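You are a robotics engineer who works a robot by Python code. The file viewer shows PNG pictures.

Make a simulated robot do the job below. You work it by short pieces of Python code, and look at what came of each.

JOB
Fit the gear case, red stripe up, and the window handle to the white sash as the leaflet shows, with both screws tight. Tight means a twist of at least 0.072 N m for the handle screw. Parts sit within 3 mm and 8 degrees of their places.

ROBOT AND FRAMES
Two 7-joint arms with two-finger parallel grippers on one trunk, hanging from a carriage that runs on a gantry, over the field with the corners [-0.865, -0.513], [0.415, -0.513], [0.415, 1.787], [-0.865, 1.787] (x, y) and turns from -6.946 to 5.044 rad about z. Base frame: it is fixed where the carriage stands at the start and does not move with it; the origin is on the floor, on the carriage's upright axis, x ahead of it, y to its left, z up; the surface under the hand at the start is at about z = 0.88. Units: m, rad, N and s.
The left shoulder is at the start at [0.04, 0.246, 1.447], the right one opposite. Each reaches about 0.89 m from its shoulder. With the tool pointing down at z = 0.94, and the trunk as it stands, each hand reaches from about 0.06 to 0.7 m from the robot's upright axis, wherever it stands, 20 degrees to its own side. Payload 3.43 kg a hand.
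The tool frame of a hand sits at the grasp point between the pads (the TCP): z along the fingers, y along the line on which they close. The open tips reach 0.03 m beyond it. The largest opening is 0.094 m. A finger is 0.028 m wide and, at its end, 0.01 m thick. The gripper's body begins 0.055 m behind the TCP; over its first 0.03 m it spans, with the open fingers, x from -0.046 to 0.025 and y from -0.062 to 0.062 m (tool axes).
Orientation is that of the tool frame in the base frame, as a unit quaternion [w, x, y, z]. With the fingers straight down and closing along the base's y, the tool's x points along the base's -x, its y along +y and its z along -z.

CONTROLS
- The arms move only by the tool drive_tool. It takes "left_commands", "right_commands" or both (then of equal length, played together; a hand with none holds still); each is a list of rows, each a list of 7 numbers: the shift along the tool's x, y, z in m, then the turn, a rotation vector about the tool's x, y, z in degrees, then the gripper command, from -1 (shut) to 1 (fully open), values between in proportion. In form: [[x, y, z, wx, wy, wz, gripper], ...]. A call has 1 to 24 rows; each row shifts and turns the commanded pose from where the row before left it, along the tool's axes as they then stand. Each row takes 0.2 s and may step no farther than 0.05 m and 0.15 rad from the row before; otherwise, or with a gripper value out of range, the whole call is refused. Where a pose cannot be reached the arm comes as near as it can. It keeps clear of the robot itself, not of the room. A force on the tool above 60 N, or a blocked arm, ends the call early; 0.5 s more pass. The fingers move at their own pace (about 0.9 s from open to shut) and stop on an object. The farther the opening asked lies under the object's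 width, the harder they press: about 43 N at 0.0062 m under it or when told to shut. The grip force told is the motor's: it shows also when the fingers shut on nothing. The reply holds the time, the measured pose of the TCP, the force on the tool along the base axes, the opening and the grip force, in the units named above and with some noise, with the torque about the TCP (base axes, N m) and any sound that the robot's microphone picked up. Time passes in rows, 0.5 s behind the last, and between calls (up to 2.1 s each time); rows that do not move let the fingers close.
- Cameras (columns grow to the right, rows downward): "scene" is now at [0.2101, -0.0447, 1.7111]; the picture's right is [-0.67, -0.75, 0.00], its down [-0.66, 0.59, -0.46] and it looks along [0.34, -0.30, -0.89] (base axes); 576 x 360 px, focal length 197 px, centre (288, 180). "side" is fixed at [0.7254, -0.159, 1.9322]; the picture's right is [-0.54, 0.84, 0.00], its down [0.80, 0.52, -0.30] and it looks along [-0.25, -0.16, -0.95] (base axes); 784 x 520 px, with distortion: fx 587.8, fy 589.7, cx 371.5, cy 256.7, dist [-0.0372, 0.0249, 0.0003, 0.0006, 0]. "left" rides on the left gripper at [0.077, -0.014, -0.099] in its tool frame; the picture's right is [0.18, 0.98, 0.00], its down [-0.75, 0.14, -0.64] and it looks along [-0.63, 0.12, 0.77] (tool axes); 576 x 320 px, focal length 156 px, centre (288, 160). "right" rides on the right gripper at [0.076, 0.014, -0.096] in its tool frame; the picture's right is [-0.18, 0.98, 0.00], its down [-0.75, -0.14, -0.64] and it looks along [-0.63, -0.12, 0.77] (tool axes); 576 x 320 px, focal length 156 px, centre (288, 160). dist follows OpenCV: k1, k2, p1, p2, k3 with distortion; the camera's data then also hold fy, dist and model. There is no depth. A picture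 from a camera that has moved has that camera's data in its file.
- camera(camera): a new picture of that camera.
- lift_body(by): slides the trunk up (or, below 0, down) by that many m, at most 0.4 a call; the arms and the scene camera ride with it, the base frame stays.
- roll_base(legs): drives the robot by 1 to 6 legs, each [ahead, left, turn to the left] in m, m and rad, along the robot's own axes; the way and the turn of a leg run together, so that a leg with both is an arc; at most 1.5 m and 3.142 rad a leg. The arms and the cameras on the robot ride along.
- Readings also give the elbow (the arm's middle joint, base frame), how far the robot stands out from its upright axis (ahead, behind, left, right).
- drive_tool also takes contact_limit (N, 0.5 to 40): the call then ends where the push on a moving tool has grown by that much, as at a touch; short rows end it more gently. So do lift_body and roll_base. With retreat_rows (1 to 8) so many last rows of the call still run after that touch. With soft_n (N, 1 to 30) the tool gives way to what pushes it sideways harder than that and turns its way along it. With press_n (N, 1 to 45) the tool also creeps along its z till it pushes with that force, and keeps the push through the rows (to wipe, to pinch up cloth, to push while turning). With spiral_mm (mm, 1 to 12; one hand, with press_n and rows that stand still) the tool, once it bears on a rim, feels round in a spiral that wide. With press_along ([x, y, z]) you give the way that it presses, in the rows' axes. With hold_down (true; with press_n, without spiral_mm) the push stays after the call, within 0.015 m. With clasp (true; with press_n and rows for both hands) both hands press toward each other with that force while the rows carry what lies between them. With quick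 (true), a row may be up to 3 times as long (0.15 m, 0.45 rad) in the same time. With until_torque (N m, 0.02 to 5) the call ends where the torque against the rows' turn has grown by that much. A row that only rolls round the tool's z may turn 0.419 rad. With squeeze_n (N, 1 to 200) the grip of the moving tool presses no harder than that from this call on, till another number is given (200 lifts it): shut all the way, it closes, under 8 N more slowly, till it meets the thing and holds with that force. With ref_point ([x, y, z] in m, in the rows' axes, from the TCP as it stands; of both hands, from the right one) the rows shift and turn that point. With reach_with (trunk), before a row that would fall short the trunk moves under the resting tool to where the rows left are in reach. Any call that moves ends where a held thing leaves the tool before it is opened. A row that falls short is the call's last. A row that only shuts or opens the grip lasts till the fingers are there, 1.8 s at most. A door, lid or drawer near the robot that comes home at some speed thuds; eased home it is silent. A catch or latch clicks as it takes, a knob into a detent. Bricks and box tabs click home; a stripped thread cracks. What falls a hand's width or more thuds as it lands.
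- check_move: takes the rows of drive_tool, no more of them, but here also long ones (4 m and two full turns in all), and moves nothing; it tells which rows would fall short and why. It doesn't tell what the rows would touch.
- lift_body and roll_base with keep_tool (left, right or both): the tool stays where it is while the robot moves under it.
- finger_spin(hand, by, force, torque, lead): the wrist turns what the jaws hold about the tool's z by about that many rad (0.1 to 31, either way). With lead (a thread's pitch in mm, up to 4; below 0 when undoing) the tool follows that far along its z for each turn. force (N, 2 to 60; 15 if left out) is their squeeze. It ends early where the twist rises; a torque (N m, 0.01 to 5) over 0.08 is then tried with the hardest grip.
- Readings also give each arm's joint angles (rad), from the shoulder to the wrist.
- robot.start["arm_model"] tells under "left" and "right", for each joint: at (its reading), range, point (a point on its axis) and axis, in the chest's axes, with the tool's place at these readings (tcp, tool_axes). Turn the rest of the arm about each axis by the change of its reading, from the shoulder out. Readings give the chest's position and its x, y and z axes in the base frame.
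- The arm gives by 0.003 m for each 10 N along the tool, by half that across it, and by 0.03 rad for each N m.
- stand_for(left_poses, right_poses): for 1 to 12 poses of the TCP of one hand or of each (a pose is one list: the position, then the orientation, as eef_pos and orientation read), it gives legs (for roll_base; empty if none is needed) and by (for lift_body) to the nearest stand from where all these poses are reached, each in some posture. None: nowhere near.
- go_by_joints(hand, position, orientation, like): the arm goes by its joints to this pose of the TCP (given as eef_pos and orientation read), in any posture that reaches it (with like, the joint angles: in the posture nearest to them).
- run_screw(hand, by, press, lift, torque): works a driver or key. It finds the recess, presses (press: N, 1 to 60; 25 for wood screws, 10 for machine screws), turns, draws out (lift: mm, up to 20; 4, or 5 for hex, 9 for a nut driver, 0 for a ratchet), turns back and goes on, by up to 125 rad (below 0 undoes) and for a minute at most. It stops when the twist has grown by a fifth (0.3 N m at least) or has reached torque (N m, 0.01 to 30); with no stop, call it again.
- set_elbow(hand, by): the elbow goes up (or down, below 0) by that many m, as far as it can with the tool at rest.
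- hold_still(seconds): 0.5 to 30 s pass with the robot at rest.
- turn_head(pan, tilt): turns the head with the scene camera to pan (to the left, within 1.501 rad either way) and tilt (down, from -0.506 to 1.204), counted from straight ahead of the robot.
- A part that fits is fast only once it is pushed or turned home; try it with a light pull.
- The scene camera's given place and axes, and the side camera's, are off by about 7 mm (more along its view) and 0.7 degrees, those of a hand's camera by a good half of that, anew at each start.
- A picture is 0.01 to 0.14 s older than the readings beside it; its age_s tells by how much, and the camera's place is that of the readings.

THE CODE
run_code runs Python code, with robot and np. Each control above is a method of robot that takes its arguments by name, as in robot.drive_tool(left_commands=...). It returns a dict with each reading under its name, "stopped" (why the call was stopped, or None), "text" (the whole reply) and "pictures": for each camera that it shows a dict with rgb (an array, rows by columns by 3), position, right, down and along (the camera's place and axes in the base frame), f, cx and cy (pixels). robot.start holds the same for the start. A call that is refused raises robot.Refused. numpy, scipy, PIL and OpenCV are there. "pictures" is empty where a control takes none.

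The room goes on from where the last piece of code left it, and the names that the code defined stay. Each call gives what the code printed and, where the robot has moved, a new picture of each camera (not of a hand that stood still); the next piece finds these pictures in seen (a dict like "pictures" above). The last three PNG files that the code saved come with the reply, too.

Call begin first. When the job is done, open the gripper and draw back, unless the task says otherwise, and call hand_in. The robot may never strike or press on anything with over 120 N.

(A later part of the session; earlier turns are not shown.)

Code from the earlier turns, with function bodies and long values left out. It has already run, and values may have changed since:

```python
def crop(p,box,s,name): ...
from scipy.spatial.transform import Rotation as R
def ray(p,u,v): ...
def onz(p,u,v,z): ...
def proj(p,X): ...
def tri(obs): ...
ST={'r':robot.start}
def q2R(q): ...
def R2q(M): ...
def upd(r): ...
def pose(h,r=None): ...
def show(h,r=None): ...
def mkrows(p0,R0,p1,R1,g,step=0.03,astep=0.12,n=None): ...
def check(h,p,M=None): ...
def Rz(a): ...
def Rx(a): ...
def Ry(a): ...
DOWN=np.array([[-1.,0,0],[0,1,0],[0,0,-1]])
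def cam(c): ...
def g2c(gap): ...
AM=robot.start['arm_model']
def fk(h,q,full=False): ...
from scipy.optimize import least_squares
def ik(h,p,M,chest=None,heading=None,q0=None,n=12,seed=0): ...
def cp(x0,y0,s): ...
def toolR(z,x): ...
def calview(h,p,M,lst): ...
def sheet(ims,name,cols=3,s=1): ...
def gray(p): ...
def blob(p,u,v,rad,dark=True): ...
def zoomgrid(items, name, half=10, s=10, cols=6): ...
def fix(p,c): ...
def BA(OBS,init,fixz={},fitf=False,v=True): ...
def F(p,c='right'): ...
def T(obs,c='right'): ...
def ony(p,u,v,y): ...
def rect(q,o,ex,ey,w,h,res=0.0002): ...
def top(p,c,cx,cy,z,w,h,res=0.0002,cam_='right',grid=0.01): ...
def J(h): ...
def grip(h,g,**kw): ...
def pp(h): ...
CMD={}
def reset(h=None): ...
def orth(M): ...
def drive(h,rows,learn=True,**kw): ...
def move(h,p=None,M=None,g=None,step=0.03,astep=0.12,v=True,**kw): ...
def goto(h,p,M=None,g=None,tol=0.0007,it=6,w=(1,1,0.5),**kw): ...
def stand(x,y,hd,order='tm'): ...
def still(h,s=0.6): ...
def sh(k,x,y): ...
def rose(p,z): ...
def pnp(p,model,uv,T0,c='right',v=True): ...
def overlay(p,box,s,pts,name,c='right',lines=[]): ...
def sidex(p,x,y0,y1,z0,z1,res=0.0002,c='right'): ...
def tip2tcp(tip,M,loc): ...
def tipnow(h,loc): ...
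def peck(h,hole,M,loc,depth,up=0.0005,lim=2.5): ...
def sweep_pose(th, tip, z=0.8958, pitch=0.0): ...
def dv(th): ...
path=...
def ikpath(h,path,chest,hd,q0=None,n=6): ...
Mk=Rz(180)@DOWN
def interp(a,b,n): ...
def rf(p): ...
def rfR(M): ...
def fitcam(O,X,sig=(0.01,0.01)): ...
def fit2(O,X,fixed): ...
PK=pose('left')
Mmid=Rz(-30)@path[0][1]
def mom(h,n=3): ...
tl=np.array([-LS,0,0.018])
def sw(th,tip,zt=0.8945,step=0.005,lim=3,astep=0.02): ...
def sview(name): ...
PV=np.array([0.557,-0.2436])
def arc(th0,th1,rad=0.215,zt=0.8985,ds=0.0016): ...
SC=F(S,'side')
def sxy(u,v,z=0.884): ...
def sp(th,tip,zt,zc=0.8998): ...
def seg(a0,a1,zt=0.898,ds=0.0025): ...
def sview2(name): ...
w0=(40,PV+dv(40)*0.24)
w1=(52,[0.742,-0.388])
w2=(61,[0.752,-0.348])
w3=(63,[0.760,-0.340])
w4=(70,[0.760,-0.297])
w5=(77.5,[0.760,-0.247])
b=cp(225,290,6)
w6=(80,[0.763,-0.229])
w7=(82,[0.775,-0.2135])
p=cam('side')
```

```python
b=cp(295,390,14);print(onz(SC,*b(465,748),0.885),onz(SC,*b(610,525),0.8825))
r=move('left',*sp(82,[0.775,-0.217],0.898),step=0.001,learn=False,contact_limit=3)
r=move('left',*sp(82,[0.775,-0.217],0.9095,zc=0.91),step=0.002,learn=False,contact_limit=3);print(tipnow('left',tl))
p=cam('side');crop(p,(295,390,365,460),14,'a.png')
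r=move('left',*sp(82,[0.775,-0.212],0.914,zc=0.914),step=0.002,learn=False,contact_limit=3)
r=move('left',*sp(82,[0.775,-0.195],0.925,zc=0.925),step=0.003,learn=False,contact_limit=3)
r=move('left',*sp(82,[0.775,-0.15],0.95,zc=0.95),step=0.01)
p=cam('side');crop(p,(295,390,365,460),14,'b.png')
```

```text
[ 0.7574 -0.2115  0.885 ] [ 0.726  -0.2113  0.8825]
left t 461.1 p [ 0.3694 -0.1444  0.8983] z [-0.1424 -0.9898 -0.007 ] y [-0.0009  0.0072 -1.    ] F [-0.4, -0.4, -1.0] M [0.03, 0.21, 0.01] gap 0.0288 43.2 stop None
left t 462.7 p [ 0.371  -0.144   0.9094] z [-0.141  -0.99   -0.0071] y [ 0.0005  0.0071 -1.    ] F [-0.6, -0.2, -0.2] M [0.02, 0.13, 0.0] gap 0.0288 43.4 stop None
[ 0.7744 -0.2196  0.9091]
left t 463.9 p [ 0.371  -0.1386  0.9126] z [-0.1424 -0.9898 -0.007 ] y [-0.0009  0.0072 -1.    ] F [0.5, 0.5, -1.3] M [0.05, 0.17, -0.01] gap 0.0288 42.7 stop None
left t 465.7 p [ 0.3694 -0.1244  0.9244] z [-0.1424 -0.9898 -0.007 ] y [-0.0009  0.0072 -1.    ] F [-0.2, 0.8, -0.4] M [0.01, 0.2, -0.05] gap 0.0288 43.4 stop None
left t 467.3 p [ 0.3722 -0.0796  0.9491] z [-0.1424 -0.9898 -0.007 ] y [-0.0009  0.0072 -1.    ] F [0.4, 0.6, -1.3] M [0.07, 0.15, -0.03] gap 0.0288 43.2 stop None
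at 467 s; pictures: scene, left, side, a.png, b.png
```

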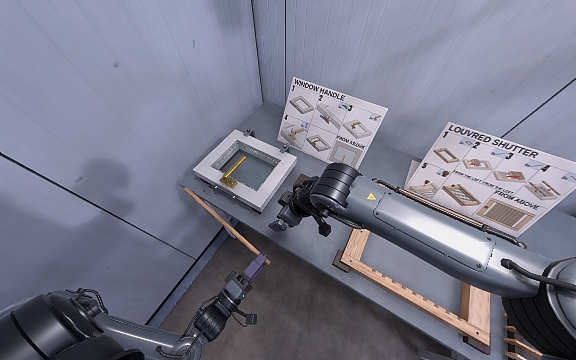

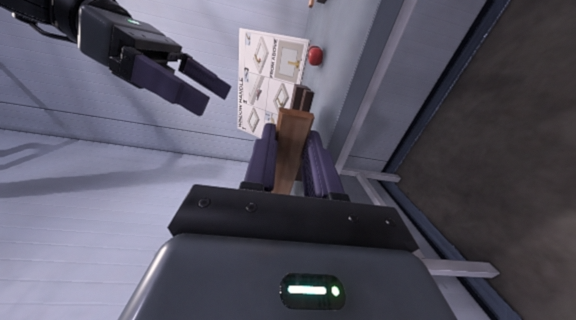

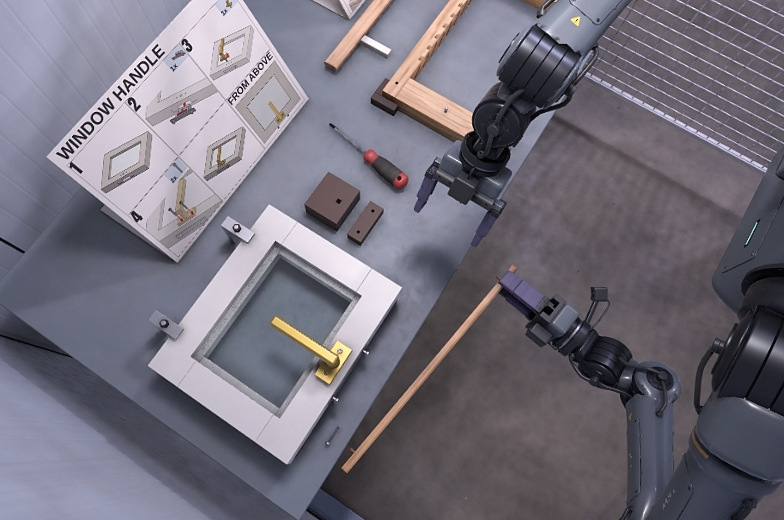

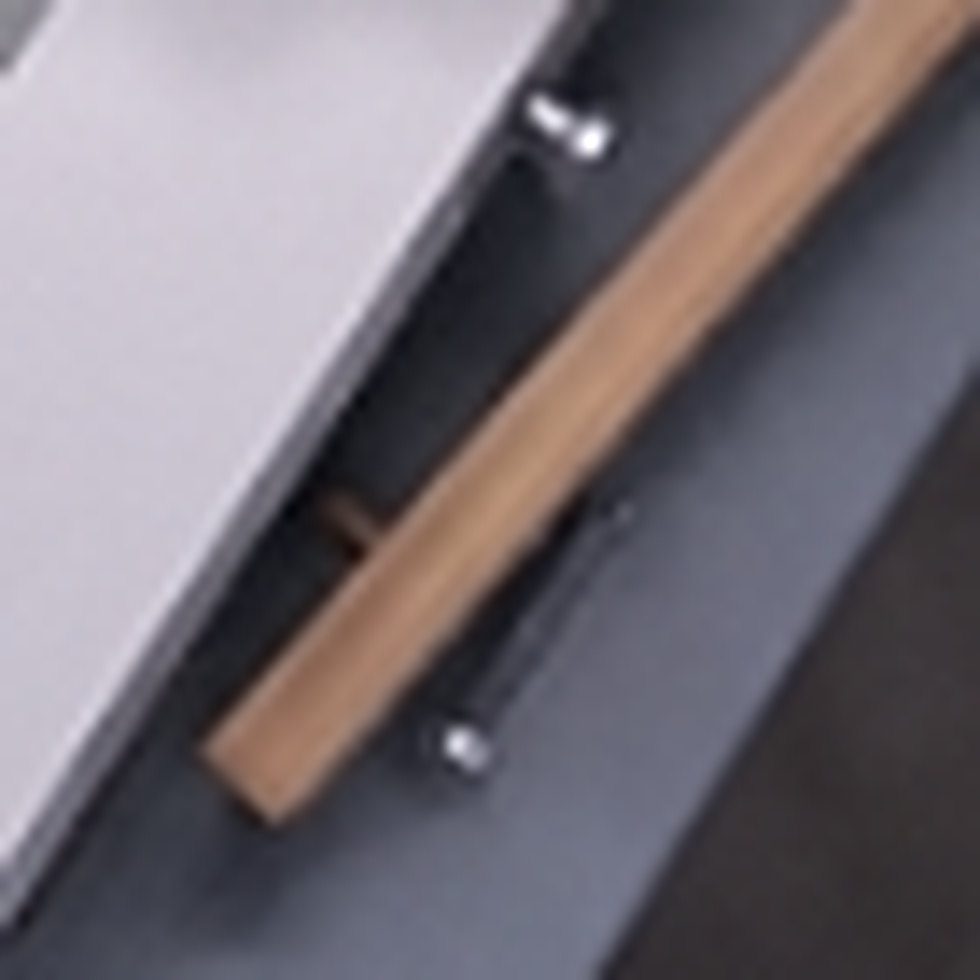

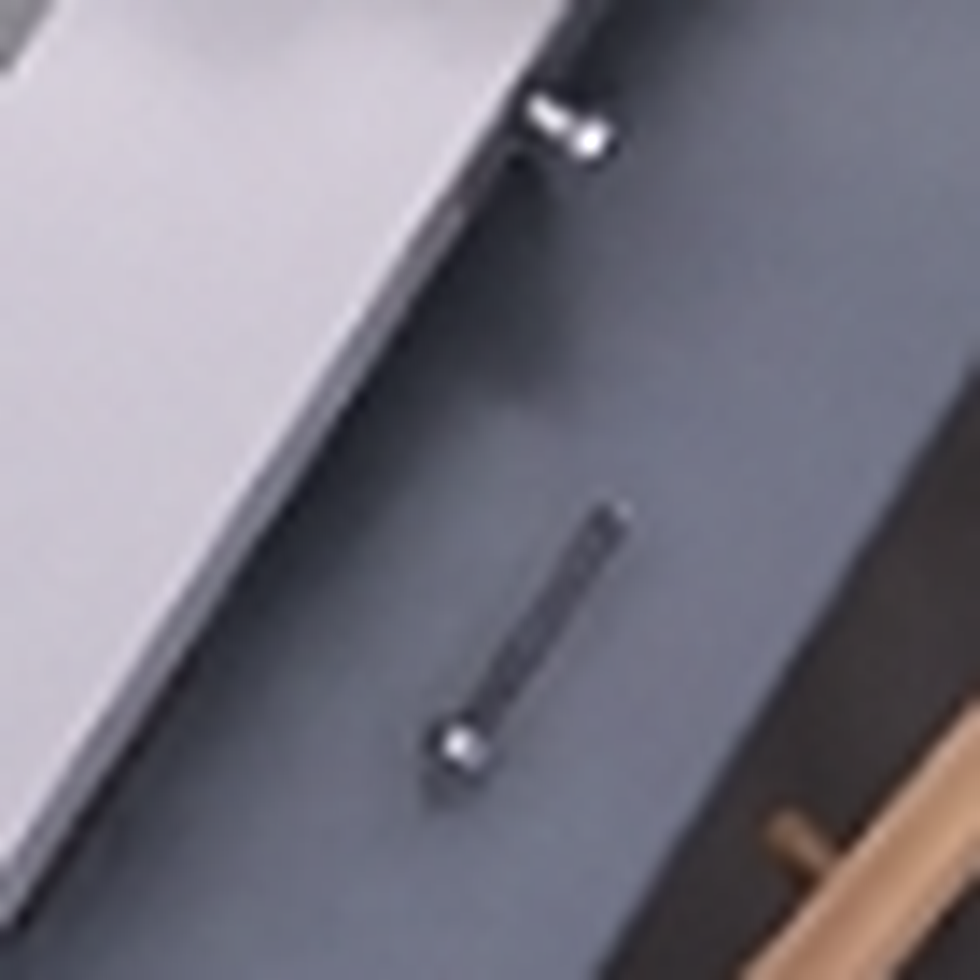

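```python
move('right',[0.1,-0.2,1.15],Rz(0)@DOWN);move('right',[-0.14,-0.19,1.18],Rz(38)@DOWN);J('right')
reset('left')
Mh_=lambda th: Rz(th)@path[0][1]
r=move('left',[0.43,-0.07,1.0],Mh_(65),step=0.015,astep=0.05);J('left');print(tipnow('left',tl))
r=move('left',[0.45,-0.05,1.08],Mh_(62),step=0.015,astep=0.05);J('left');print(tipnow('left',tl))
r=move('left',[0.50,-0.03,1.08],Mh_(10),step=0.015,astep=0.06);J('left');print(tipnow('left',tl),r['stands out'])
r=move('left',[0.50,-0.03,1.08],Mmid,step=0.015,astep=0.06);J('left');print(tipnow('left',tl),r['stands out'])
check('left',[0.50,-0.12,1.08],Mk);
```

```text
right t 469.7 p [ 0.0995 -0.2011  1.1506] z [ 0.006  0.002 -1.   ] y [0.002 1.    0.002] F [-0.8, -0.4, 0.8] M [0.02, 0.02, -0.01] gap 0.0938 0.1 stop None
right t 472.0 p [-0.141  -0.1877  1.179 ] z [ 0.0012  0.0025 -1.    ] y [-0.6131  0.79    0.0012] F [0.6, -0.5, 0.7] M [0.0, -0.02, 0.01] gap 0.0938 0.1 stop None
right [ 2.42  1.03 -2.29  2.15 -1.39  0.36  0.32] elbow [-0.332, 0.0226, 1.4796] []
left t 474.4 p [ 0.4304 -0.0681  0.9996] z [-0.4174 -0.9087 -0.0026] y [ 0.0058  0.0002 -1.    ] F [0.6, -0.1, -0.4] M [0.06, 0.13, 0.0] gap 0.0288 43.1 stop None
left [-0.42  1.19 -1.16  2.22  1.1   0.32  2.06] elbow [0.7451, 0.1967, 1.2019] []
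[ 0.7955 -0.2556  1.0017]
left t 476.0 p [ 0.4487 -0.0499  1.0793] z [-0.4679 -0.8838  0.0003] y [ 0.0038 -0.0024 -1.    ] F [0.0, -0.7, -0.7] M [0.11, 0.11, 0.0] gap 0.0288 43.2 stop None
left [-0.52  1.48 -1.19  2.47  1.2   0.38  2.05] elbow [0.7788, 0.1656, 1.2853] []
[ 0.8026 -0.2576  1.0811]
left t 480.1 p [ 0.4993 -0.0294  1.0808] z [-0.9845 -0.1753 -0.0018] y [ 0.0022 -0.0018 -1.    ] F [-0.2, 0.1, -2.2] M [0.16, 0.03, 0.01] gap 0.0288 42.9 stop None
left [-0.42  1.84 -0.95  2.12  0.78  1.07  2.48] elbow [0.7775, 0.1044, 1.3968] []
[ 0.5535 -0.4362  1.0817] [0.456, 0.094, 0.65, 0.605]
left t 483.0 p [ 0.4988 -0.0291  1.082 ] z [-0.8653  0.5013  0.0002] y [-0.0017 -0.0026 -1.    ] F [0.0, 0.7, -1.1] M [0.12, -0.12, -0.01] gap 0.0288 43.4 stop None
left [-0.96  2.05 -0.13  1.95  0.15  1.47  2.13] elbow [0.7431, 0.0049, 1.4072] []
[ 0.2777 -0.3748  1.0833] [0.456, 0.094, 0.627, 0.605]
every row is in reach
at 483 s; pictures: scene, right, left, side
```

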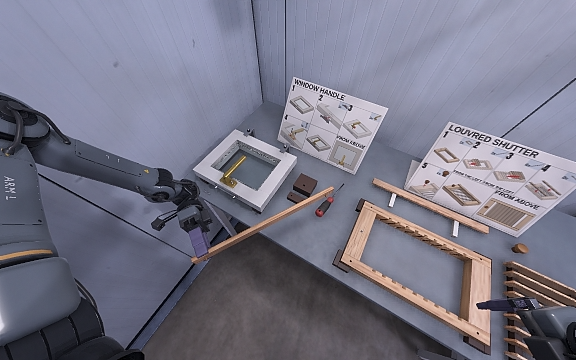

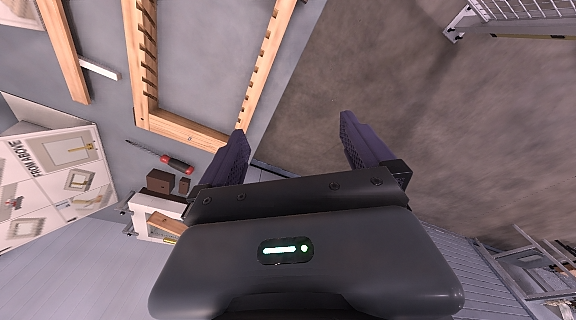

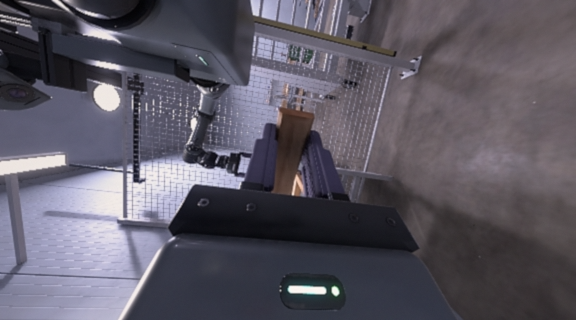

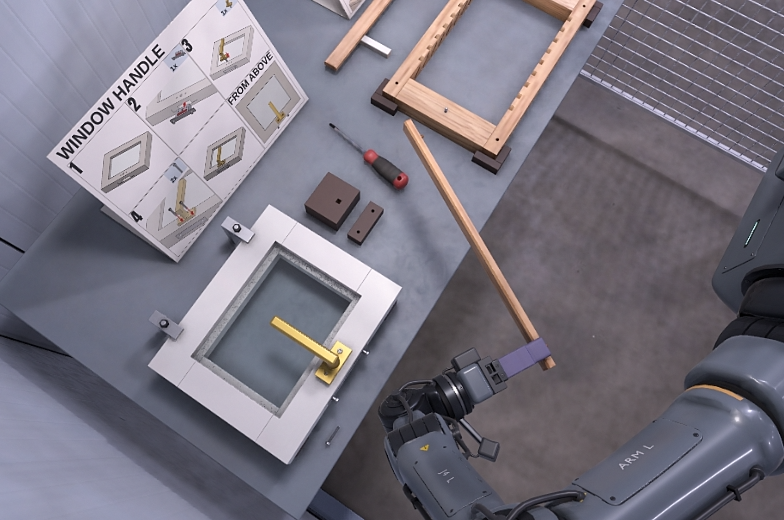

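```python
r=move('left',[0.50,-0.12,1.08],Mk,step=0.015,astep=0.06);J('left')
q0=r['left_joint angles']
for ch in [[0.05,0.0,1.39],[0.05,-0.1,1.39],[0.05,-0.15,1.39],[0.1,-0.15,1.39],[0.05,-0.15,1.32]]:
    print(ch,[(round(o[0],2),np.round(o[1],2)) for o in ik('left',PK[0],Mk,chest=ch,heading=-90,q0=q0,n=1)])
```

```text
left t 490.0 p [ 0.4979 -0.1186  1.0805] z [-0.002 -0.004 -1.   ] y [-0.004 -1.     0.004] F [-0.9, -0.6, -1.2] M [0.0, -0.18, -0.01] gap 0.0288 42.6 stop None
left [-0.55  2.34  0.26  2.46 -0.82  0.09  1.26] elbow [0.6781, -0.0028, 1.5362] []
[0.05, 0.0, 1.39] []
[0.05, -0.1, 1.39] []
[0.05, -0.15, 1.39] []
[0.1, -0.15, 1.39] []
[0.05, -0.15, 1.32] []
at 490 s; pictures: scene, left, side
```

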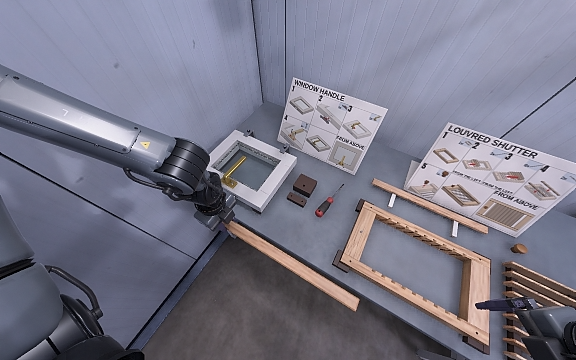

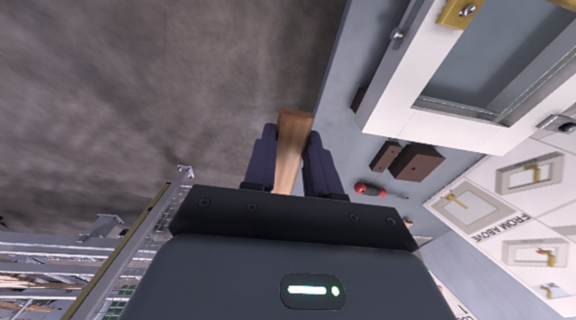

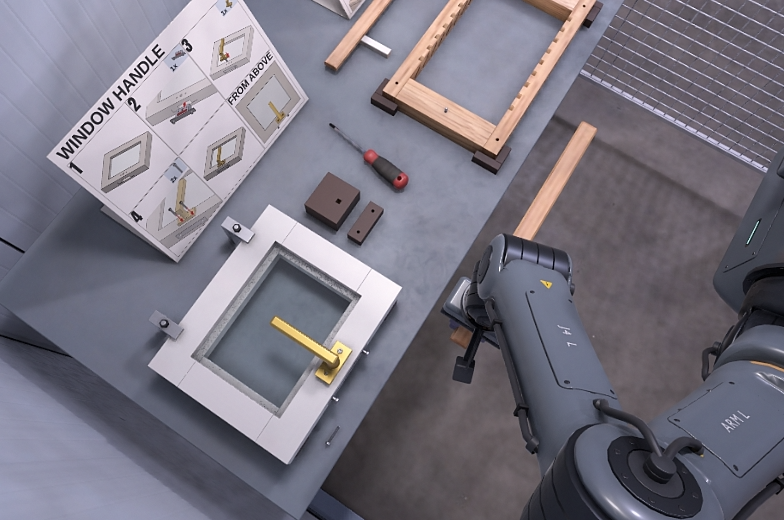

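```python
for hd,ch in [(-90,[-0.1,-0.2,1.39]),(-110,[0.0,-0.15,1.39]),(-120,[0.03,-0.10,1.39]),(-120,[0.03,-0.10,1.33]),(-120,[0.05,-0.15,1.35]),(-130,[0.1,-0.12,1.35]),(-140,[0.15,-0.10,1.35])]:
    print(hd,ch,[[(round(o[0],2),np.round(o[1],2),o[2]) for o in ik('left',PK[0]+[0,0,dz],Mk,chest=ch,heading=hd,q0=q0,n=1)] for dz in [0,0.1]])
Sc2=cam('scene')
print('fence foot',onz(F(cam('right')),459,40,0.0))
```

```text
-90 [-0.1, -0.2, 1.39] [[], [(np.float64(0.0), array([-1.15,  2.54,  0.66,  2.21, -0.84, -0.08,  1.42]), array([ 0.3225, -0.515 ,  1.4854]))]]
-110 [0.0, -0.15, 1.39] [[], [(np.float64(0.04), array([-1.11,  2.44,  0.6 ,  2.26, -0.84, -0.11,  1.69]), array([ 0.3252, -0.5802,  1.4856]))]]
-120 [0.03, -0.1, 1.39] [[], [(np.float64(0.13), array([-1.02,  2.32,  0.46,  2.22, -0.81, -0.07,  1.68]), array([ 0.3198, -0.5675,  1.4925]))]]
-120 [0.03, -0.1, 1.33] [[(np.float64(0.01), array([-1.14,  2.36,  0.44,  2.15, -0.72, -0.13,  1.65]), array([ 0.3016, -0.5794,  1.4088]))], [(np.float64(0.22), array([-0.83,  2.28,  0.47,  2.3 , -0.92,  0.05,  1.71]), array([ 0.3443, -0.5457,  1.465 ]))]]
-120 [0.05, -0.15, 1.35] [[], [(np.float64(0.12), array([-0.96,  2.36,  0.56,  2.39, -0.9 , -0.07,  1.89]), array([ 0.3303, -0.6129,  1.4727]))]]
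-130 [0.1, -0.12, 1.35] [[(np.float64(0.0), array([-1.15,  2.48,  0.32,  2.2 , -0.56, -0.2 ,  1.9 ]), array([ 0.247 , -0.6382,  1.4343]))], [(np.float64(0.15), array([-0.89,  2.28,  0.46,  2.37, -0.89, -0.05,  1.94]), array([ 0.3273, -0.619 ,  1.4743]))]]
-140 [0.15, -0.1, 1.35] [[(np.float64(0.01), array([-1.14,  2.29,  0.34,  2.18, -0.66, -0.21,  1.92]), array([ 0.2668, -0.6474,  1.4187]))], [(np.float64(0.16), array([-0.79,  2.18,  0.34,  2.35, -0.9 , -0.05,  1.98]), array([ 0.3257, -0.6279,  1.473 ]))]]
fence foot [-0.6633  0.796   0.    ]
at 490 s; pictures: none, as the robot has not moved
```

```python
from PIL import Image
for c in ['side','scene','left']:
    p=cam(c)
    Image.fromarray(p['rgb']).resize((p['rgb'].shape[1]*2,p['rgb'].shape[0]*2),Image.LANCZOS).save(f'v_{c}.png')
for i,j in enumerate(robot.start['arm_model']['left']['joints'] if 'joints' in robot.start['arm_model']['left'] else []):
    print(j)
print(robot.start['arm_model']['left'])
```

```text
{'at': [2.27416, 0.09669, -1.95948, 2.13873, -0.93253, 0.43214, -2.66808], 'range': [[-1.15192, 2.96706], [-0.40143, 2.56563], [-2.56563, 2.56563], [0.03491, 2.51327], [-1.46608, 1.46608], [-2.00713, 2.00713], [-3.00197, 3.00197]], 'point': [[0.04, 0.1732, 0.0], [0.04, 0.2462, 0.0], [0.1172, 0.256, 0.0655], [0.307, 0.2501, 0.2109], [0.2915, 0.0027, 0.0708], [0.3206, -0.0122, -0.0002], [0.3206, -0.0122, -0.0552]], 'axis': [[0.0, -1.0, 0.0], [-0.6468, 0.0, 0.7626], [-0.7591, -0.0965, -0.6438], [0.5707, 0.3773, -0.7294], [-0.8084, 0.414, -0.4184], [0.4557, 0.8901, 0.0002], [0.0003, -0.0003, 1.0]], 'slides': [False, False, False, False, False, False, False], 'tcp': [0.3205, -0.0122, -0.1902], 'tool_axes': [[-1.0, -0.0004, 0.0003], [-0.0004, 1.0, 0.0003], [-0.0003, 0.0003, -1.0]]}
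at 490 s; pictures: v_side.png, v_scene.png, v_left.png
```

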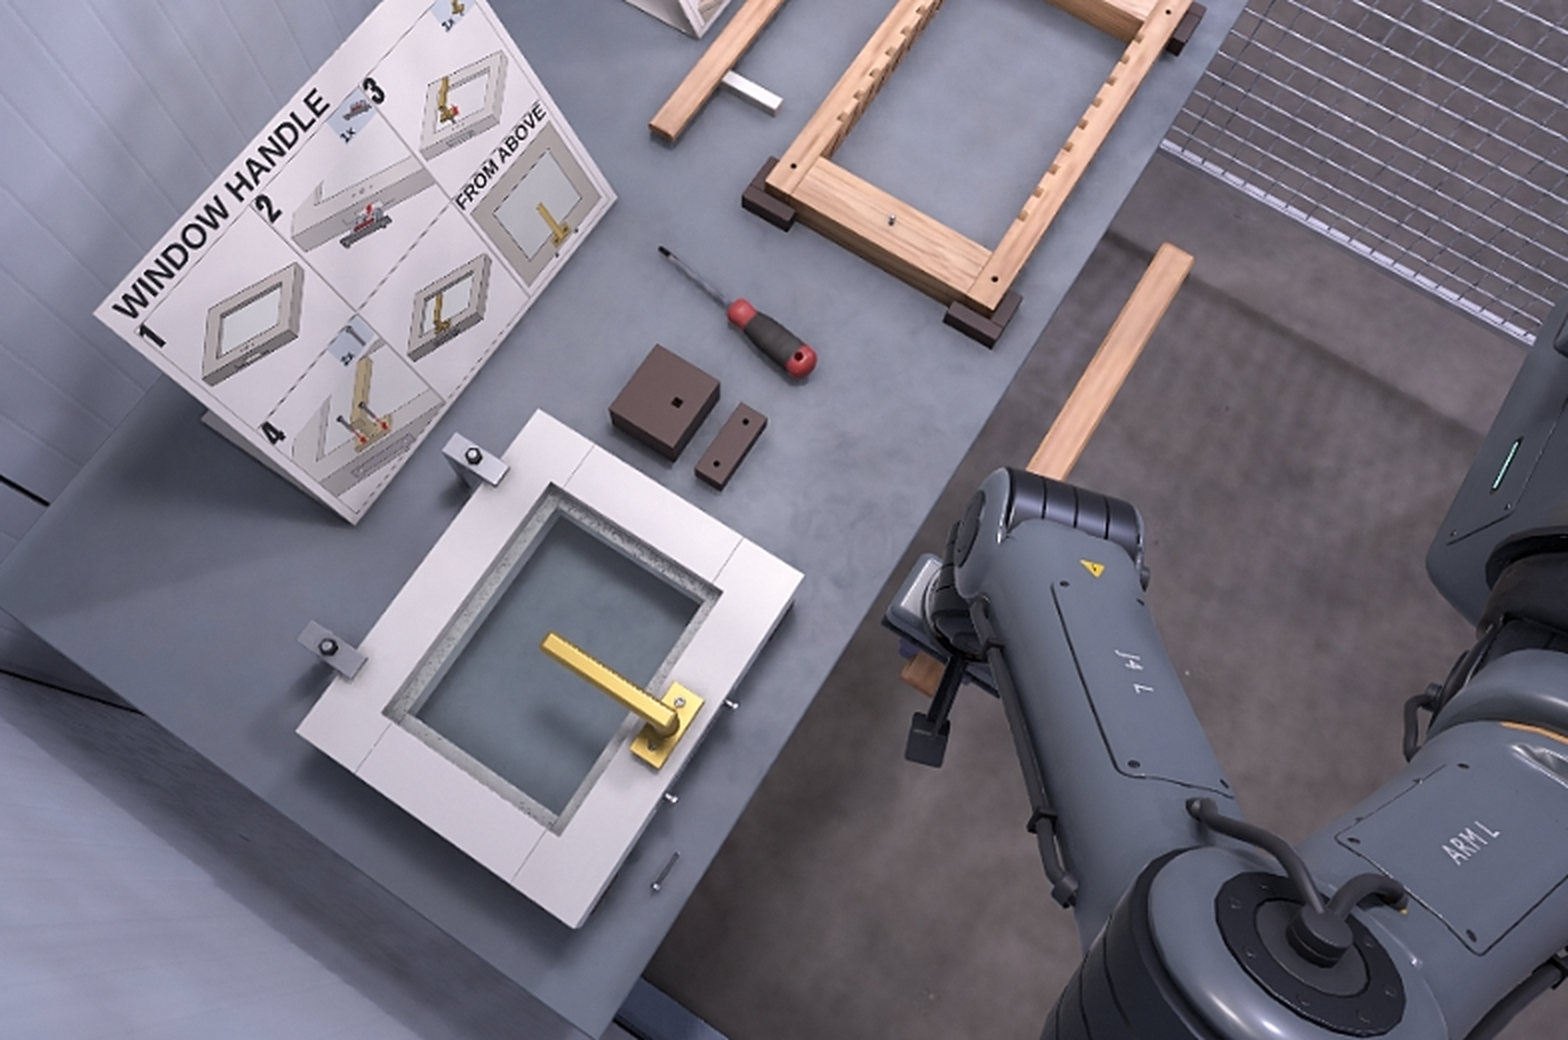

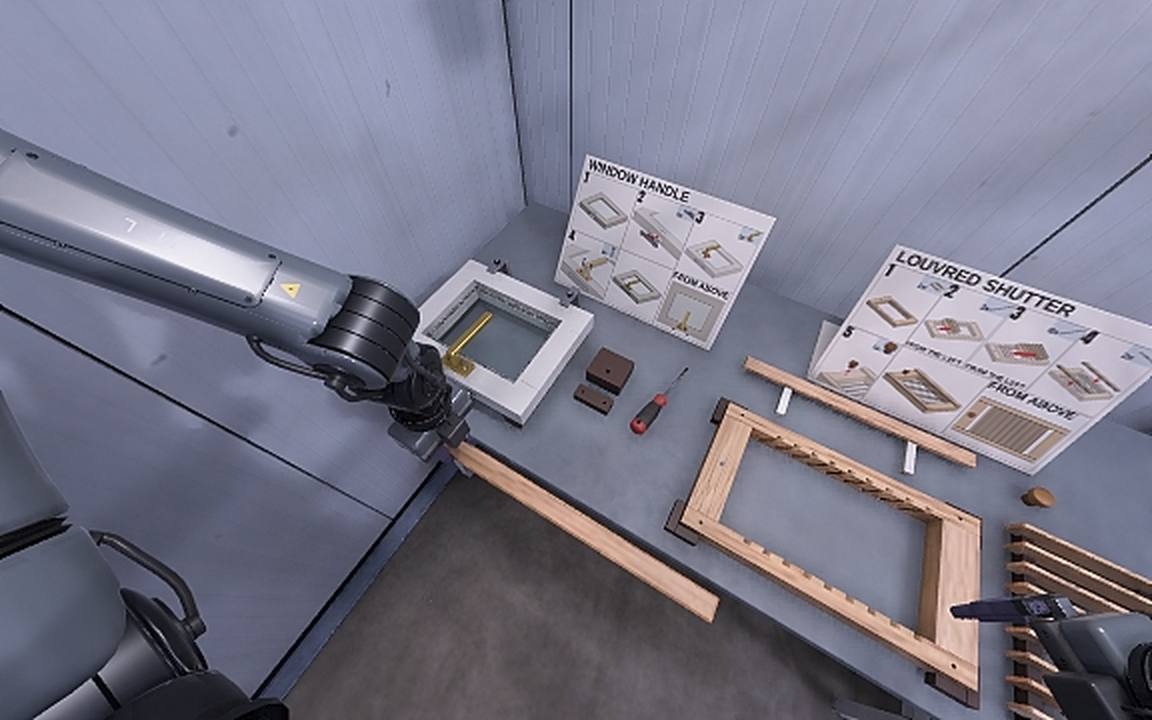

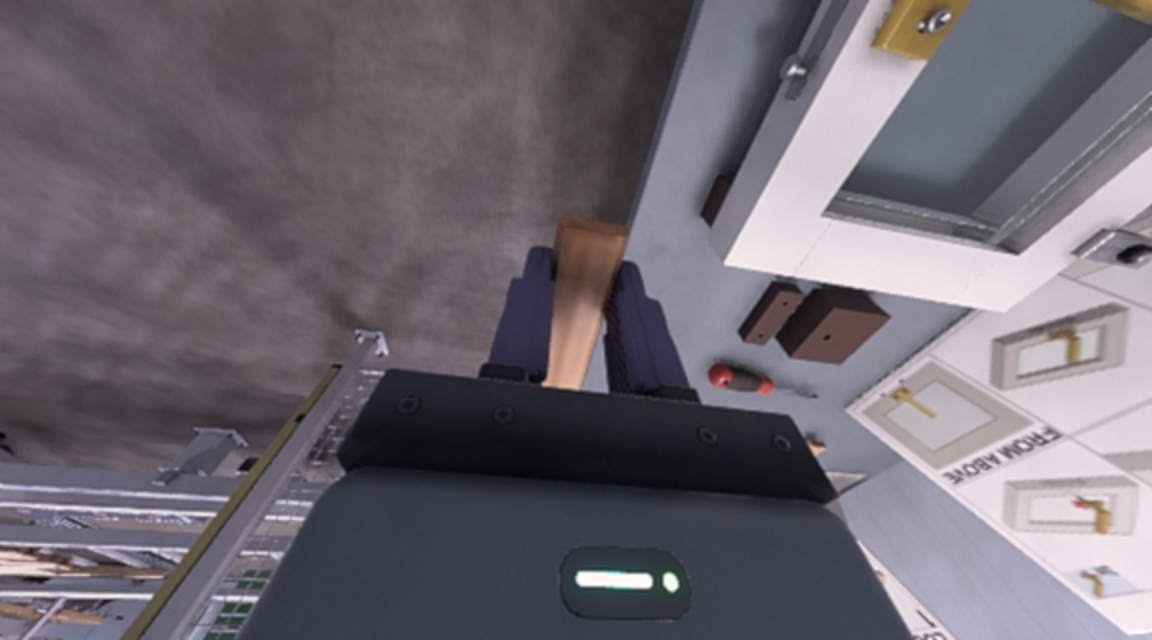

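```python
np.set_printoptions(precision=3,suppress=True,linewidth=160)
r=ST['r'];c0=np.array(r['chest position']);C0=np.array(r['chest axes']).T
q0=np.array(r['left_joint angles'])
def W(h,q,c=None,C=None):
    r=ST['r'];c=np.array(r['chest position']) if c is None else c;C=np.array(r['chest axes']).T if C is None else C
    p,M,pts=fk(h,q,True);return C@p+c,C@M,(C@pts.T).T+c
def jpath(h,qa,qb,n=10):
    for s in np.linspace(0,1,n+1):
        p,M,pts=W(h,qa+(qb-qa)*s)
        print('%.1f'%s,p,'end',p-M[:,0]*0.41,'z',M[:,2],'elb',pts[3])
p,M,_=W('left',q0);print(p,M)
jpath('left',q0,np.array([1.85,1.18,-2.01,2.24,-1.36,-0.03,1.06]))
# find posture at the pole with tool orientation Mk, TCP near present
rg=np.array(AM['left']['range'])
def solve_fixed(fixed,ptar,Mtar,qs,wp=10):
    free=[i for i in range(7) if i not in fixed]
    def f(x):
        q=np.array(qs,float);q[free]=x
        for k,v in fixed.items():q[k]=v
        p,M,_=W('left',q)
        return np.r_[(p-ptar)*wp,R.from_matrix(M@Mtar.T).as_rotvec()*30]
    s=least_squares(f,np.clip(np.array(qs)[free],rg[free,0]+.11,rg[free,1]-.11),bounds=(rg[free,0]+.1,rg[free,1]-.1))
    q=np.array(qs,float);q[free]=s.x
    for k,v in fixed.items():q[k]=v
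    return q
qa=solve_fixed({0:-0.3,1:1.62},p,Mk,q0);print(qa,W('left',qa)[0],W('left',qa)[1][:,2])
qb=solve_fixed({0:1.5,1:1.5},p,Mk,qa+[1.8,0,-1.8,0,0,0,0]);print(qb,W('left',qb)[0],W('left',qb)[1][:,2])
jpath('left',q0,qa,5);jpath('left',qa,qb,8)
```

```text
[ 0.498 -0.119  1.08 ] [[ 1.    -0.005 -0.001]
 [-0.005 -1.    -0.004]
 [-0.001  0.004 -1.   ]]
0.0 [ 0.498 -0.119  1.08 ] end [ 0.088 -0.117  1.08 ] z [-0.001 -0.004 -1.   ] elb [ 0.679 -0.003  1.537]
0.1 [ 0.556 -0.127  1.096] end [ 0.152 -0.2    1.093] z [ 0.021 -0.073 -0.997] elb [0.71  0.056 1.535]
0.2 [ 0.593 -0.122  1.1  ] end [ 0.205 -0.255  1.113] z [ 0.004 -0.112 -0.994] elb [0.737 0.105 1.513]
0.3 [ 0.608 -0.114  1.091] end [ 0.239 -0.287  1.131] z [-0.048 -0.132 -0.99 ] elb [0.758 0.14  1.477]
0.4 [ 0.603 -0.11   1.074] end [ 0.247 -0.301  1.144] z [-0.121 -0.137 -0.983] elb [0.772 0.157 1.434]
0.5 [ 0.582 -0.112  1.057] end [ 0.231 -0.302  1.152] z [-0.196 -0.125 -0.973] elb [0.78  0.155 1.392]
0.6 [ 0.554 -0.119  1.043] end [ 0.197 -0.289  1.154] z [-0.253 -0.097 -0.963] elb [0.783 0.135 1.357]
0.7 [ 0.525 -0.128  1.036] end [ 0.155 -0.265  1.149] z [-0.272 -0.058 -0.96 ] elb [0.779 0.103 1.336]
0.8 [ 0.505 -0.139  1.034] end [ 0.117 -0.231  1.131] z [-0.24  -0.02  -0.971] elb [0.771 0.064 1.332]
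0.9 [ 0.5   -0.151  1.039] end [ 0.096 -0.195  1.099] z [-0.149  0.002 -0.989] elb [0.758 0.026 1.347]
1.0 [ 0.514 -0.166  1.052] end [ 0.104 -0.168  1.053] z [-0.003 -0.004 -1.   ] elb [ 0.742 -0.005  1.379]
[-0.3    1.62   0.056  2.413 -1.366 -0.15   0.858] [ 0.577 -0.079  1.029] [-0.004 -0.003 -1.   ]
[ 1.5    1.5   -1.8    2.413 -1.366 -0.226  0.912] [ 0.557 -0.077  1.01 ] [-0.004 -0.003 -1.   ]
0.0 [ 0.498 -0.119  1.08 ] end [ 0.088 -0.117  1.08 ] z [-0.001 -0.004 -1.   ] elb [ 0.679 -0.003  1.537]
0.2 [ 0.526 -0.12   1.078] end [ 0.116 -0.13   1.073] z [ 0.011 -0.034 -0.999] elb [0.712 0.024 1.512]
0.4 [ 0.549 -0.114  1.071] end [ 0.14  -0.132  1.064] z [ 0.019 -0.046 -0.999] elb [0.739 0.05  1.48 ]
0.6 [ 0.566 -0.105  1.06 ] end [ 0.157 -0.124  1.053] z [ 0.02  -0.042 -0.999] elb [0.76  0.074 1.443]
0.8 [ 0.575 -0.092  1.046] end [ 0.165 -0.106  1.041] z [ 0.012 -0.026 -1.   ] elb [0.774 0.095 1.401]
1.0 [ 0.577 -0.079  1.029] end [ 0.167 -0.079  1.031] z [-0.004 -0.003 -1.   ] elb [0.78  0.112 1.357]
0.0 [ 0.577 -0.079  1.029] end [ 0.167 -0.079  1.031] z [-0.004 -0.003 -1.   ] elb [0.78  0.112 1.357]
0.1 [ 0.577 -0.076  1.026] end [ 0.167 -0.084  1.03 ] z [-0.01  -0.003 -1.   ] elb [0.781 0.116 1.352]
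0.2 [ 0.574 -0.074  1.022] end [ 0.164 -0.087  1.03 ] z [-0.019 -0.003 -1.   ] elb [0.781 0.118 1.347]
0.4 [ 0.57  -0.074  1.019] end [ 0.161 -0.089  1.03 ] z [-0.027 -0.003 -1.   ] elb [0.781 0.117 1.342]
0.5 [ 0.566 -0.073  1.016] end [ 0.156 -0.089  1.03 ] z [-0.034 -0.002 -0.999] elb [0.781 0.115 1.337]
0.6 [ 0.561 -0.074  1.013] end [ 0.151 -0.087  1.028] z [-0.036 -0.002 -0.999] elb [0.78  0.11  1.334]
0.8 [ 0.558 -0.075  1.011] end [ 0.148 -0.084  1.024] z [-0.032 -0.002 -0.999] elb [0.779 0.105 1.333]
0.9 [ 0.556 -0.076  1.01 ] end [ 0.146 -0.08   1.019] z [-0.022 -0.002 -1.   ] elb [0.778 0.099 1.334]
1.0 [ 0.557 -0.077  1.01 ] end [ 0.147 -0.077  1.012] z [-0.004 -0.003 -1.   ] elb [0.778 0.093 1.338]
at 490 s; pictures: none, as the robot has not moved
```

```python
stand(0.06,0.42,-1.59)
def gbj(h,q):
    p,M,_=W(h,np.array(q))
    r=upd(robot.go_by_joints(hand=h,position=[float(x) for x in p],orientation=[float(x) for x in R2q(M)],like=[float(x) for x in q]));reset();print(r['stopped']);show(h);J(h);return r
gbj('left',qa)
gbj('left',qb)
```

```text
stand [0.0597, 0.4171, -1.597] None [0.0591, 0.4177, 1.3489]
None
left t 494.4 p [0.438 0.141 1.029] z [-0.002 -0.006 -1.   ] y [ 0.004 -1.     0.006] F [0.2, 0.0, -1.9] M [-0.07, -0.16, 0.01] gap 0.0288 43.4 stop None
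left [-0.43  1.65  0.12  2.4  -1.31 -0.18  0.85] elbow [0.6416, 0.3252, 1.3731] []
None
left t 498.8 p [0.418 0.141 1.021] z [-0.008 -0.004 -1.   ] y [ 0.    -1.     0.004] F [-0.3, -0.4, -0.4] M [-0.04, -0.19, 0.02] gap 0.0288 43.7 stop None
left [ 1.14  1.5  -1.45  2.4  -1.37 -0.25  0.9 ] elbow [0.6359, 0.3144, 1.3461] []
at 499 s; pictures: scene, right, left, side
```

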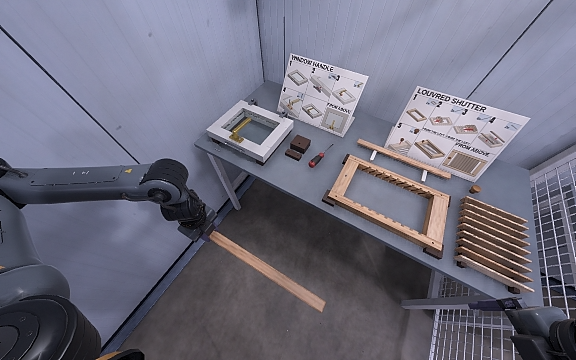

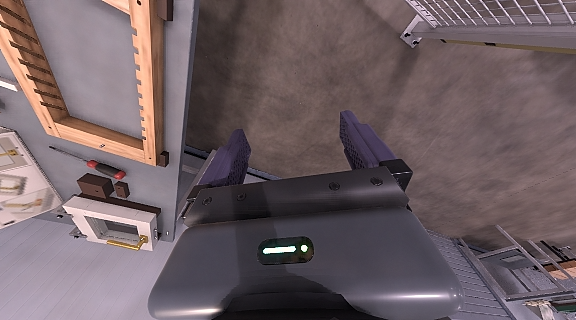

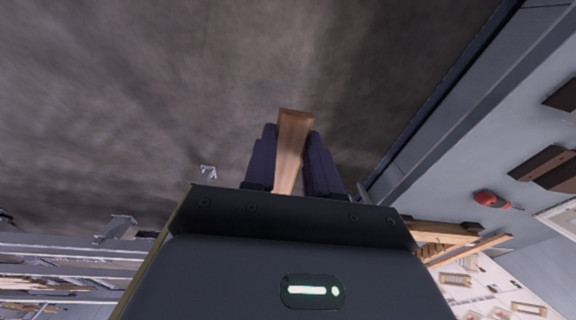

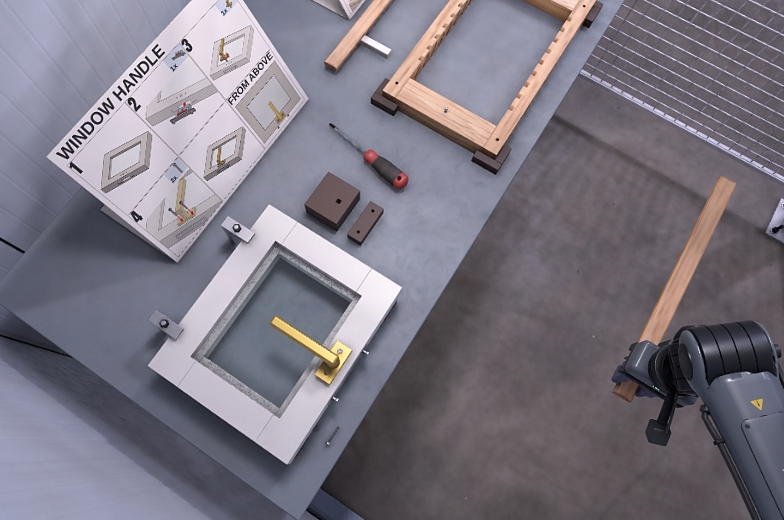

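```python
upd(robot.lift_body(by=0.045));reset()
c=np.array(ST['r']['chest position']);print(c)
pt=np.array([c[0]+0.30,c[1]-0.38,1.10])
o=ik('left',pt,Mk,q0=[1.85,1.18,-2.01,2.24,-1.36,-0.03,1.06],n=1);print(o)
jpath('left',np.array(ST['r']['left_joint angles']),o[0][1],6)
gbj('left',o[0][1])
```

```text
[0.059 0.419 1.412]
[(np.float64(0.19684900013167095), array([ 1.882,  1.079, -2.114,  2.189, -1.269, -0.033,  1.087]), array([0.586, 0.188, 1.453]))]
0.0 [0.418 0.141 1.066] end [0.008 0.14  1.067] z [-0.004 -0.002 -1.   ] elb [0.638 0.312 1.392]
0.2 [0.398 0.124 1.066] end [-0.012  0.123  1.083] z [-0.042  0.003 -0.999] elb [0.633 0.289 1.388]
0.3 [0.381 0.108 1.068] end [-0.028  0.109  1.094] z [-0.064  0.008 -0.998] elb [0.626 0.266 1.391]
0.5 [0.369 0.091 1.073] end [-0.04   0.094  1.101] z [-0.07   0.012 -0.997] elb [0.618 0.243 1.399]
0.7 [0.36  0.074 1.079] end [-0.049  0.079  1.104] z [-0.061  0.013 -0.998] elb [0.608 0.221 1.412]
0.8 [0.357 0.057 1.088] end [-0.053  0.061  1.104] z [-0.037  0.01  -0.999] elb [0.598 0.203 1.43 ]
1.0 [0.359 0.039 1.1  ] end [-0.051  0.039  1.1  ] z [-0.  0. -1.] elb [0.586 0.188 1.453]
None
left t 502.5 p [0.358 0.039 1.099] z [ 0.004  0.    -1.   ] y [ 0.002 -1.     0.   ] F [0.0, 1.0, -0.9] M [0.01, -0.16, 0.01] gap 0.0288 43.0 stop None
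left [ 1.84  1.08 -2.07  2.19 -1.29 -0.04  1.09] elbow [0.5859, 0.1896, 1.4496] []
at 503 s; pictures: scene, right, left, side
```

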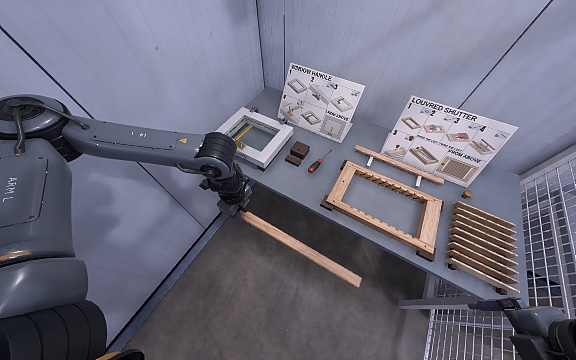

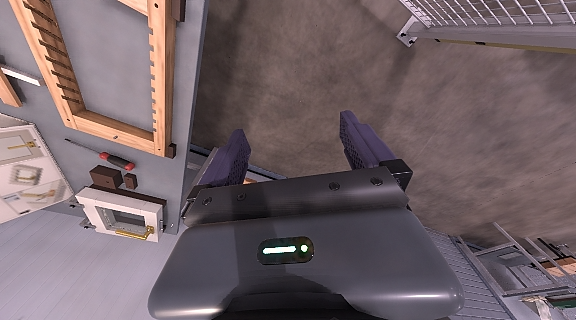

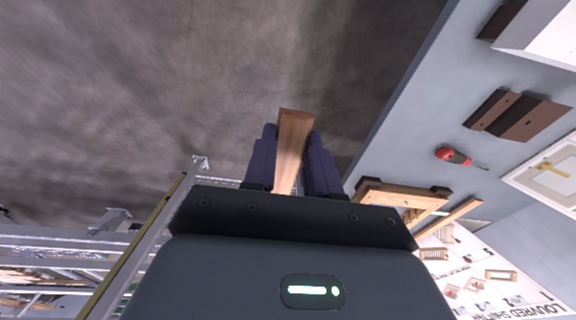

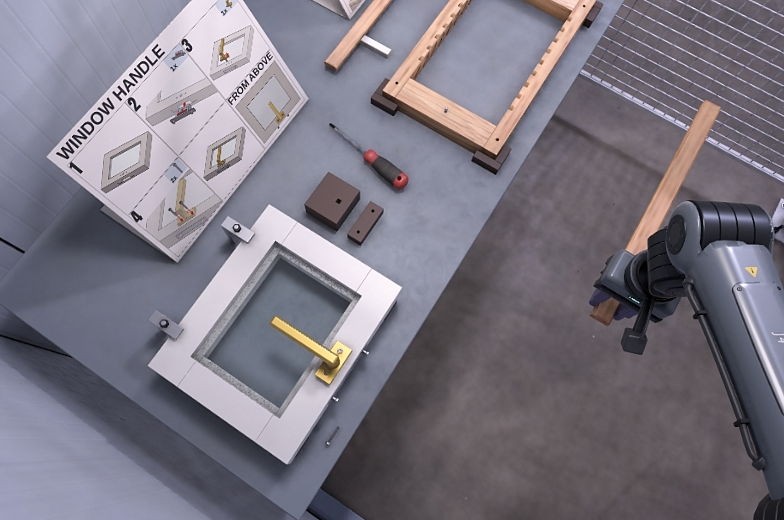

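```python
stand(0.046,0.007,-1.597)
show('left');show('right');print(PK)
move('left',[0.25,-0.47,1.06],Mk);J('left')
move('left',[PK[0],PK[1],1.0],Mk);J('left')
upd(robot.turn_head(pan=0.0,tilt=0.95))
```

```text
stand [0.0493, 0.0071, -1.592] None [0.0478, 0.0036, 1.413]
left t 505.3 p [ 0.348 -0.376  1.099] z [ 0.004  0.    -1.   ] y [ 0.002 -1.     0.   ] F [-1.2, 0.7, -0.9] M [-0.01, -0.18, -0.04] gap 0.0288 42.5 stop None
right t 505.3 p [-0.291 -0.386  1.224] z [ 0.001  0.003 -1.   ] y [-0.613  0.79   0.001] F [0.0, -0.2, -0.1] M [0.02, 0.01, 0.02] gap 0.0938 0.2 stop None
(array([ 0.116, -0.557,  0.927]), array([[ 1.   , -0.002,  0.   ],
       [-0.002, -1.   ,  0.002],
       [-0.   , -0.002, -1.   ]]))
left t 507.4 p [ 0.25 -0.47  1.06] z [ 0.004  0.    -1.   ] y [ 0.002 -1.     0.   ] F [0.3, -0.4, -0.4] M [0.01, -0.16, -0.01] gap 0.0288 43.4 stop None
left [ 1.67  0.66 -2.01  1.79 -1.19 -0.    1.13] elbow [0.4758, -0.3307, 1.4341] []
Traceback (most recent call last):
  File "code89", line 5, in <module>
    move('left',[PK[0],PK[1],1.0],Mk);J('left')
    ~~~~^^^^^^^^^^^^^^^^^^^^^^^^^^^^^
  File "code32", line 32, in move
    p1=p0 if p is None else np.array(p,float); R1=R0 if M is None else M
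                            ~~~~~~~~^^^^^^^^^
ValueError: setting an array element with a sequence. The requested array has an inhomogeneous shape after 1 dimensions. The detected shape was (3,) + inhomogeneous part.
at 507 s; pictures: scene, right, left, side
```

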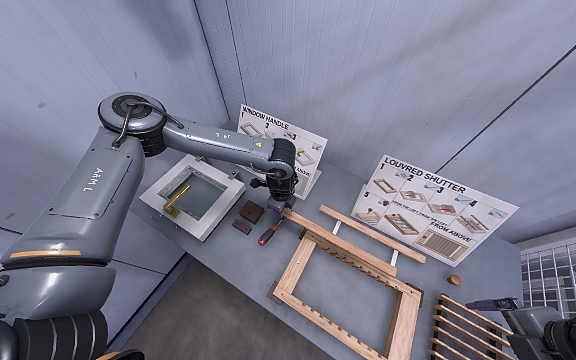

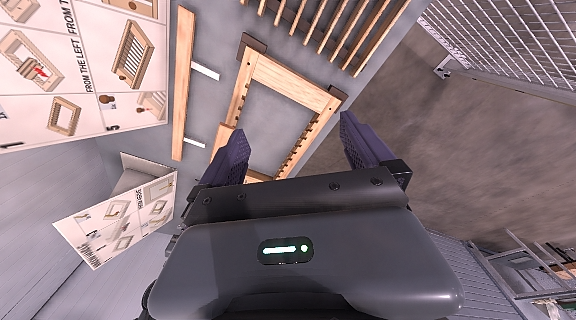

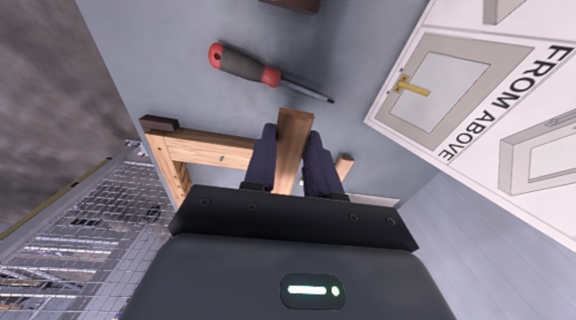

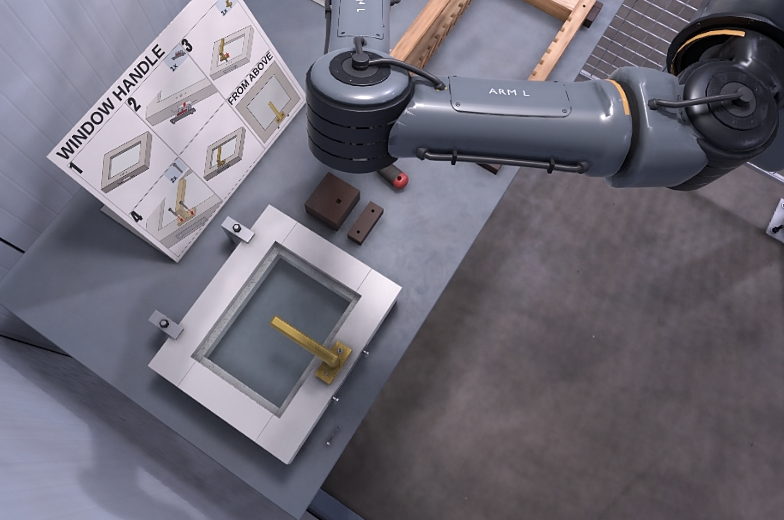

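```python
pk=PK[0]
move('left',[pk[0],pk[1],1.0],PK[1]);J('left')
move('left',[pk[0],pk[1],0.95],PK[1],contact_limit=5);J('left')
upd(robot.turn_head(pan=0.0,tilt=0.95))
p=cam('scene');crop(p,(150,100,450,300),4,'a.png')
p=cam('right');crop(p,(100,0,400,250),4,'b.png')
```

```text
left t 509.1 p [ 0.115 -0.555  1.001] z [ 0.     0.002 -1.   ] y [-0.004 -1.    -0.002] F [0.6, 0.4, -1.0] M [-0.05, -0.19, 0.01] gap 0.0288 43.1 stop None
left [ 1.52  0.16 -2.01  1.16 -1.14  0.13  1.06] elbow [0.3136, -0.3773, 1.3834] []
left t 511.6 p [ 0.116 -0.555  0.951] z [ 0.     0.002 -1.   ] y [-0.006 -1.    -0.002] F [0.1, -0.1, -1.4] M [-0.04, -0.16, 0.03] gap 0.0288 43.3 stop None
left [ 1.43  0.12 -2.05  1.04 -1.07  0.12  1.  ] elbow [0.2944, -0.3759, 1.3508] []
at 513 s; pictures: scene, left, side, a.png, b.png
```

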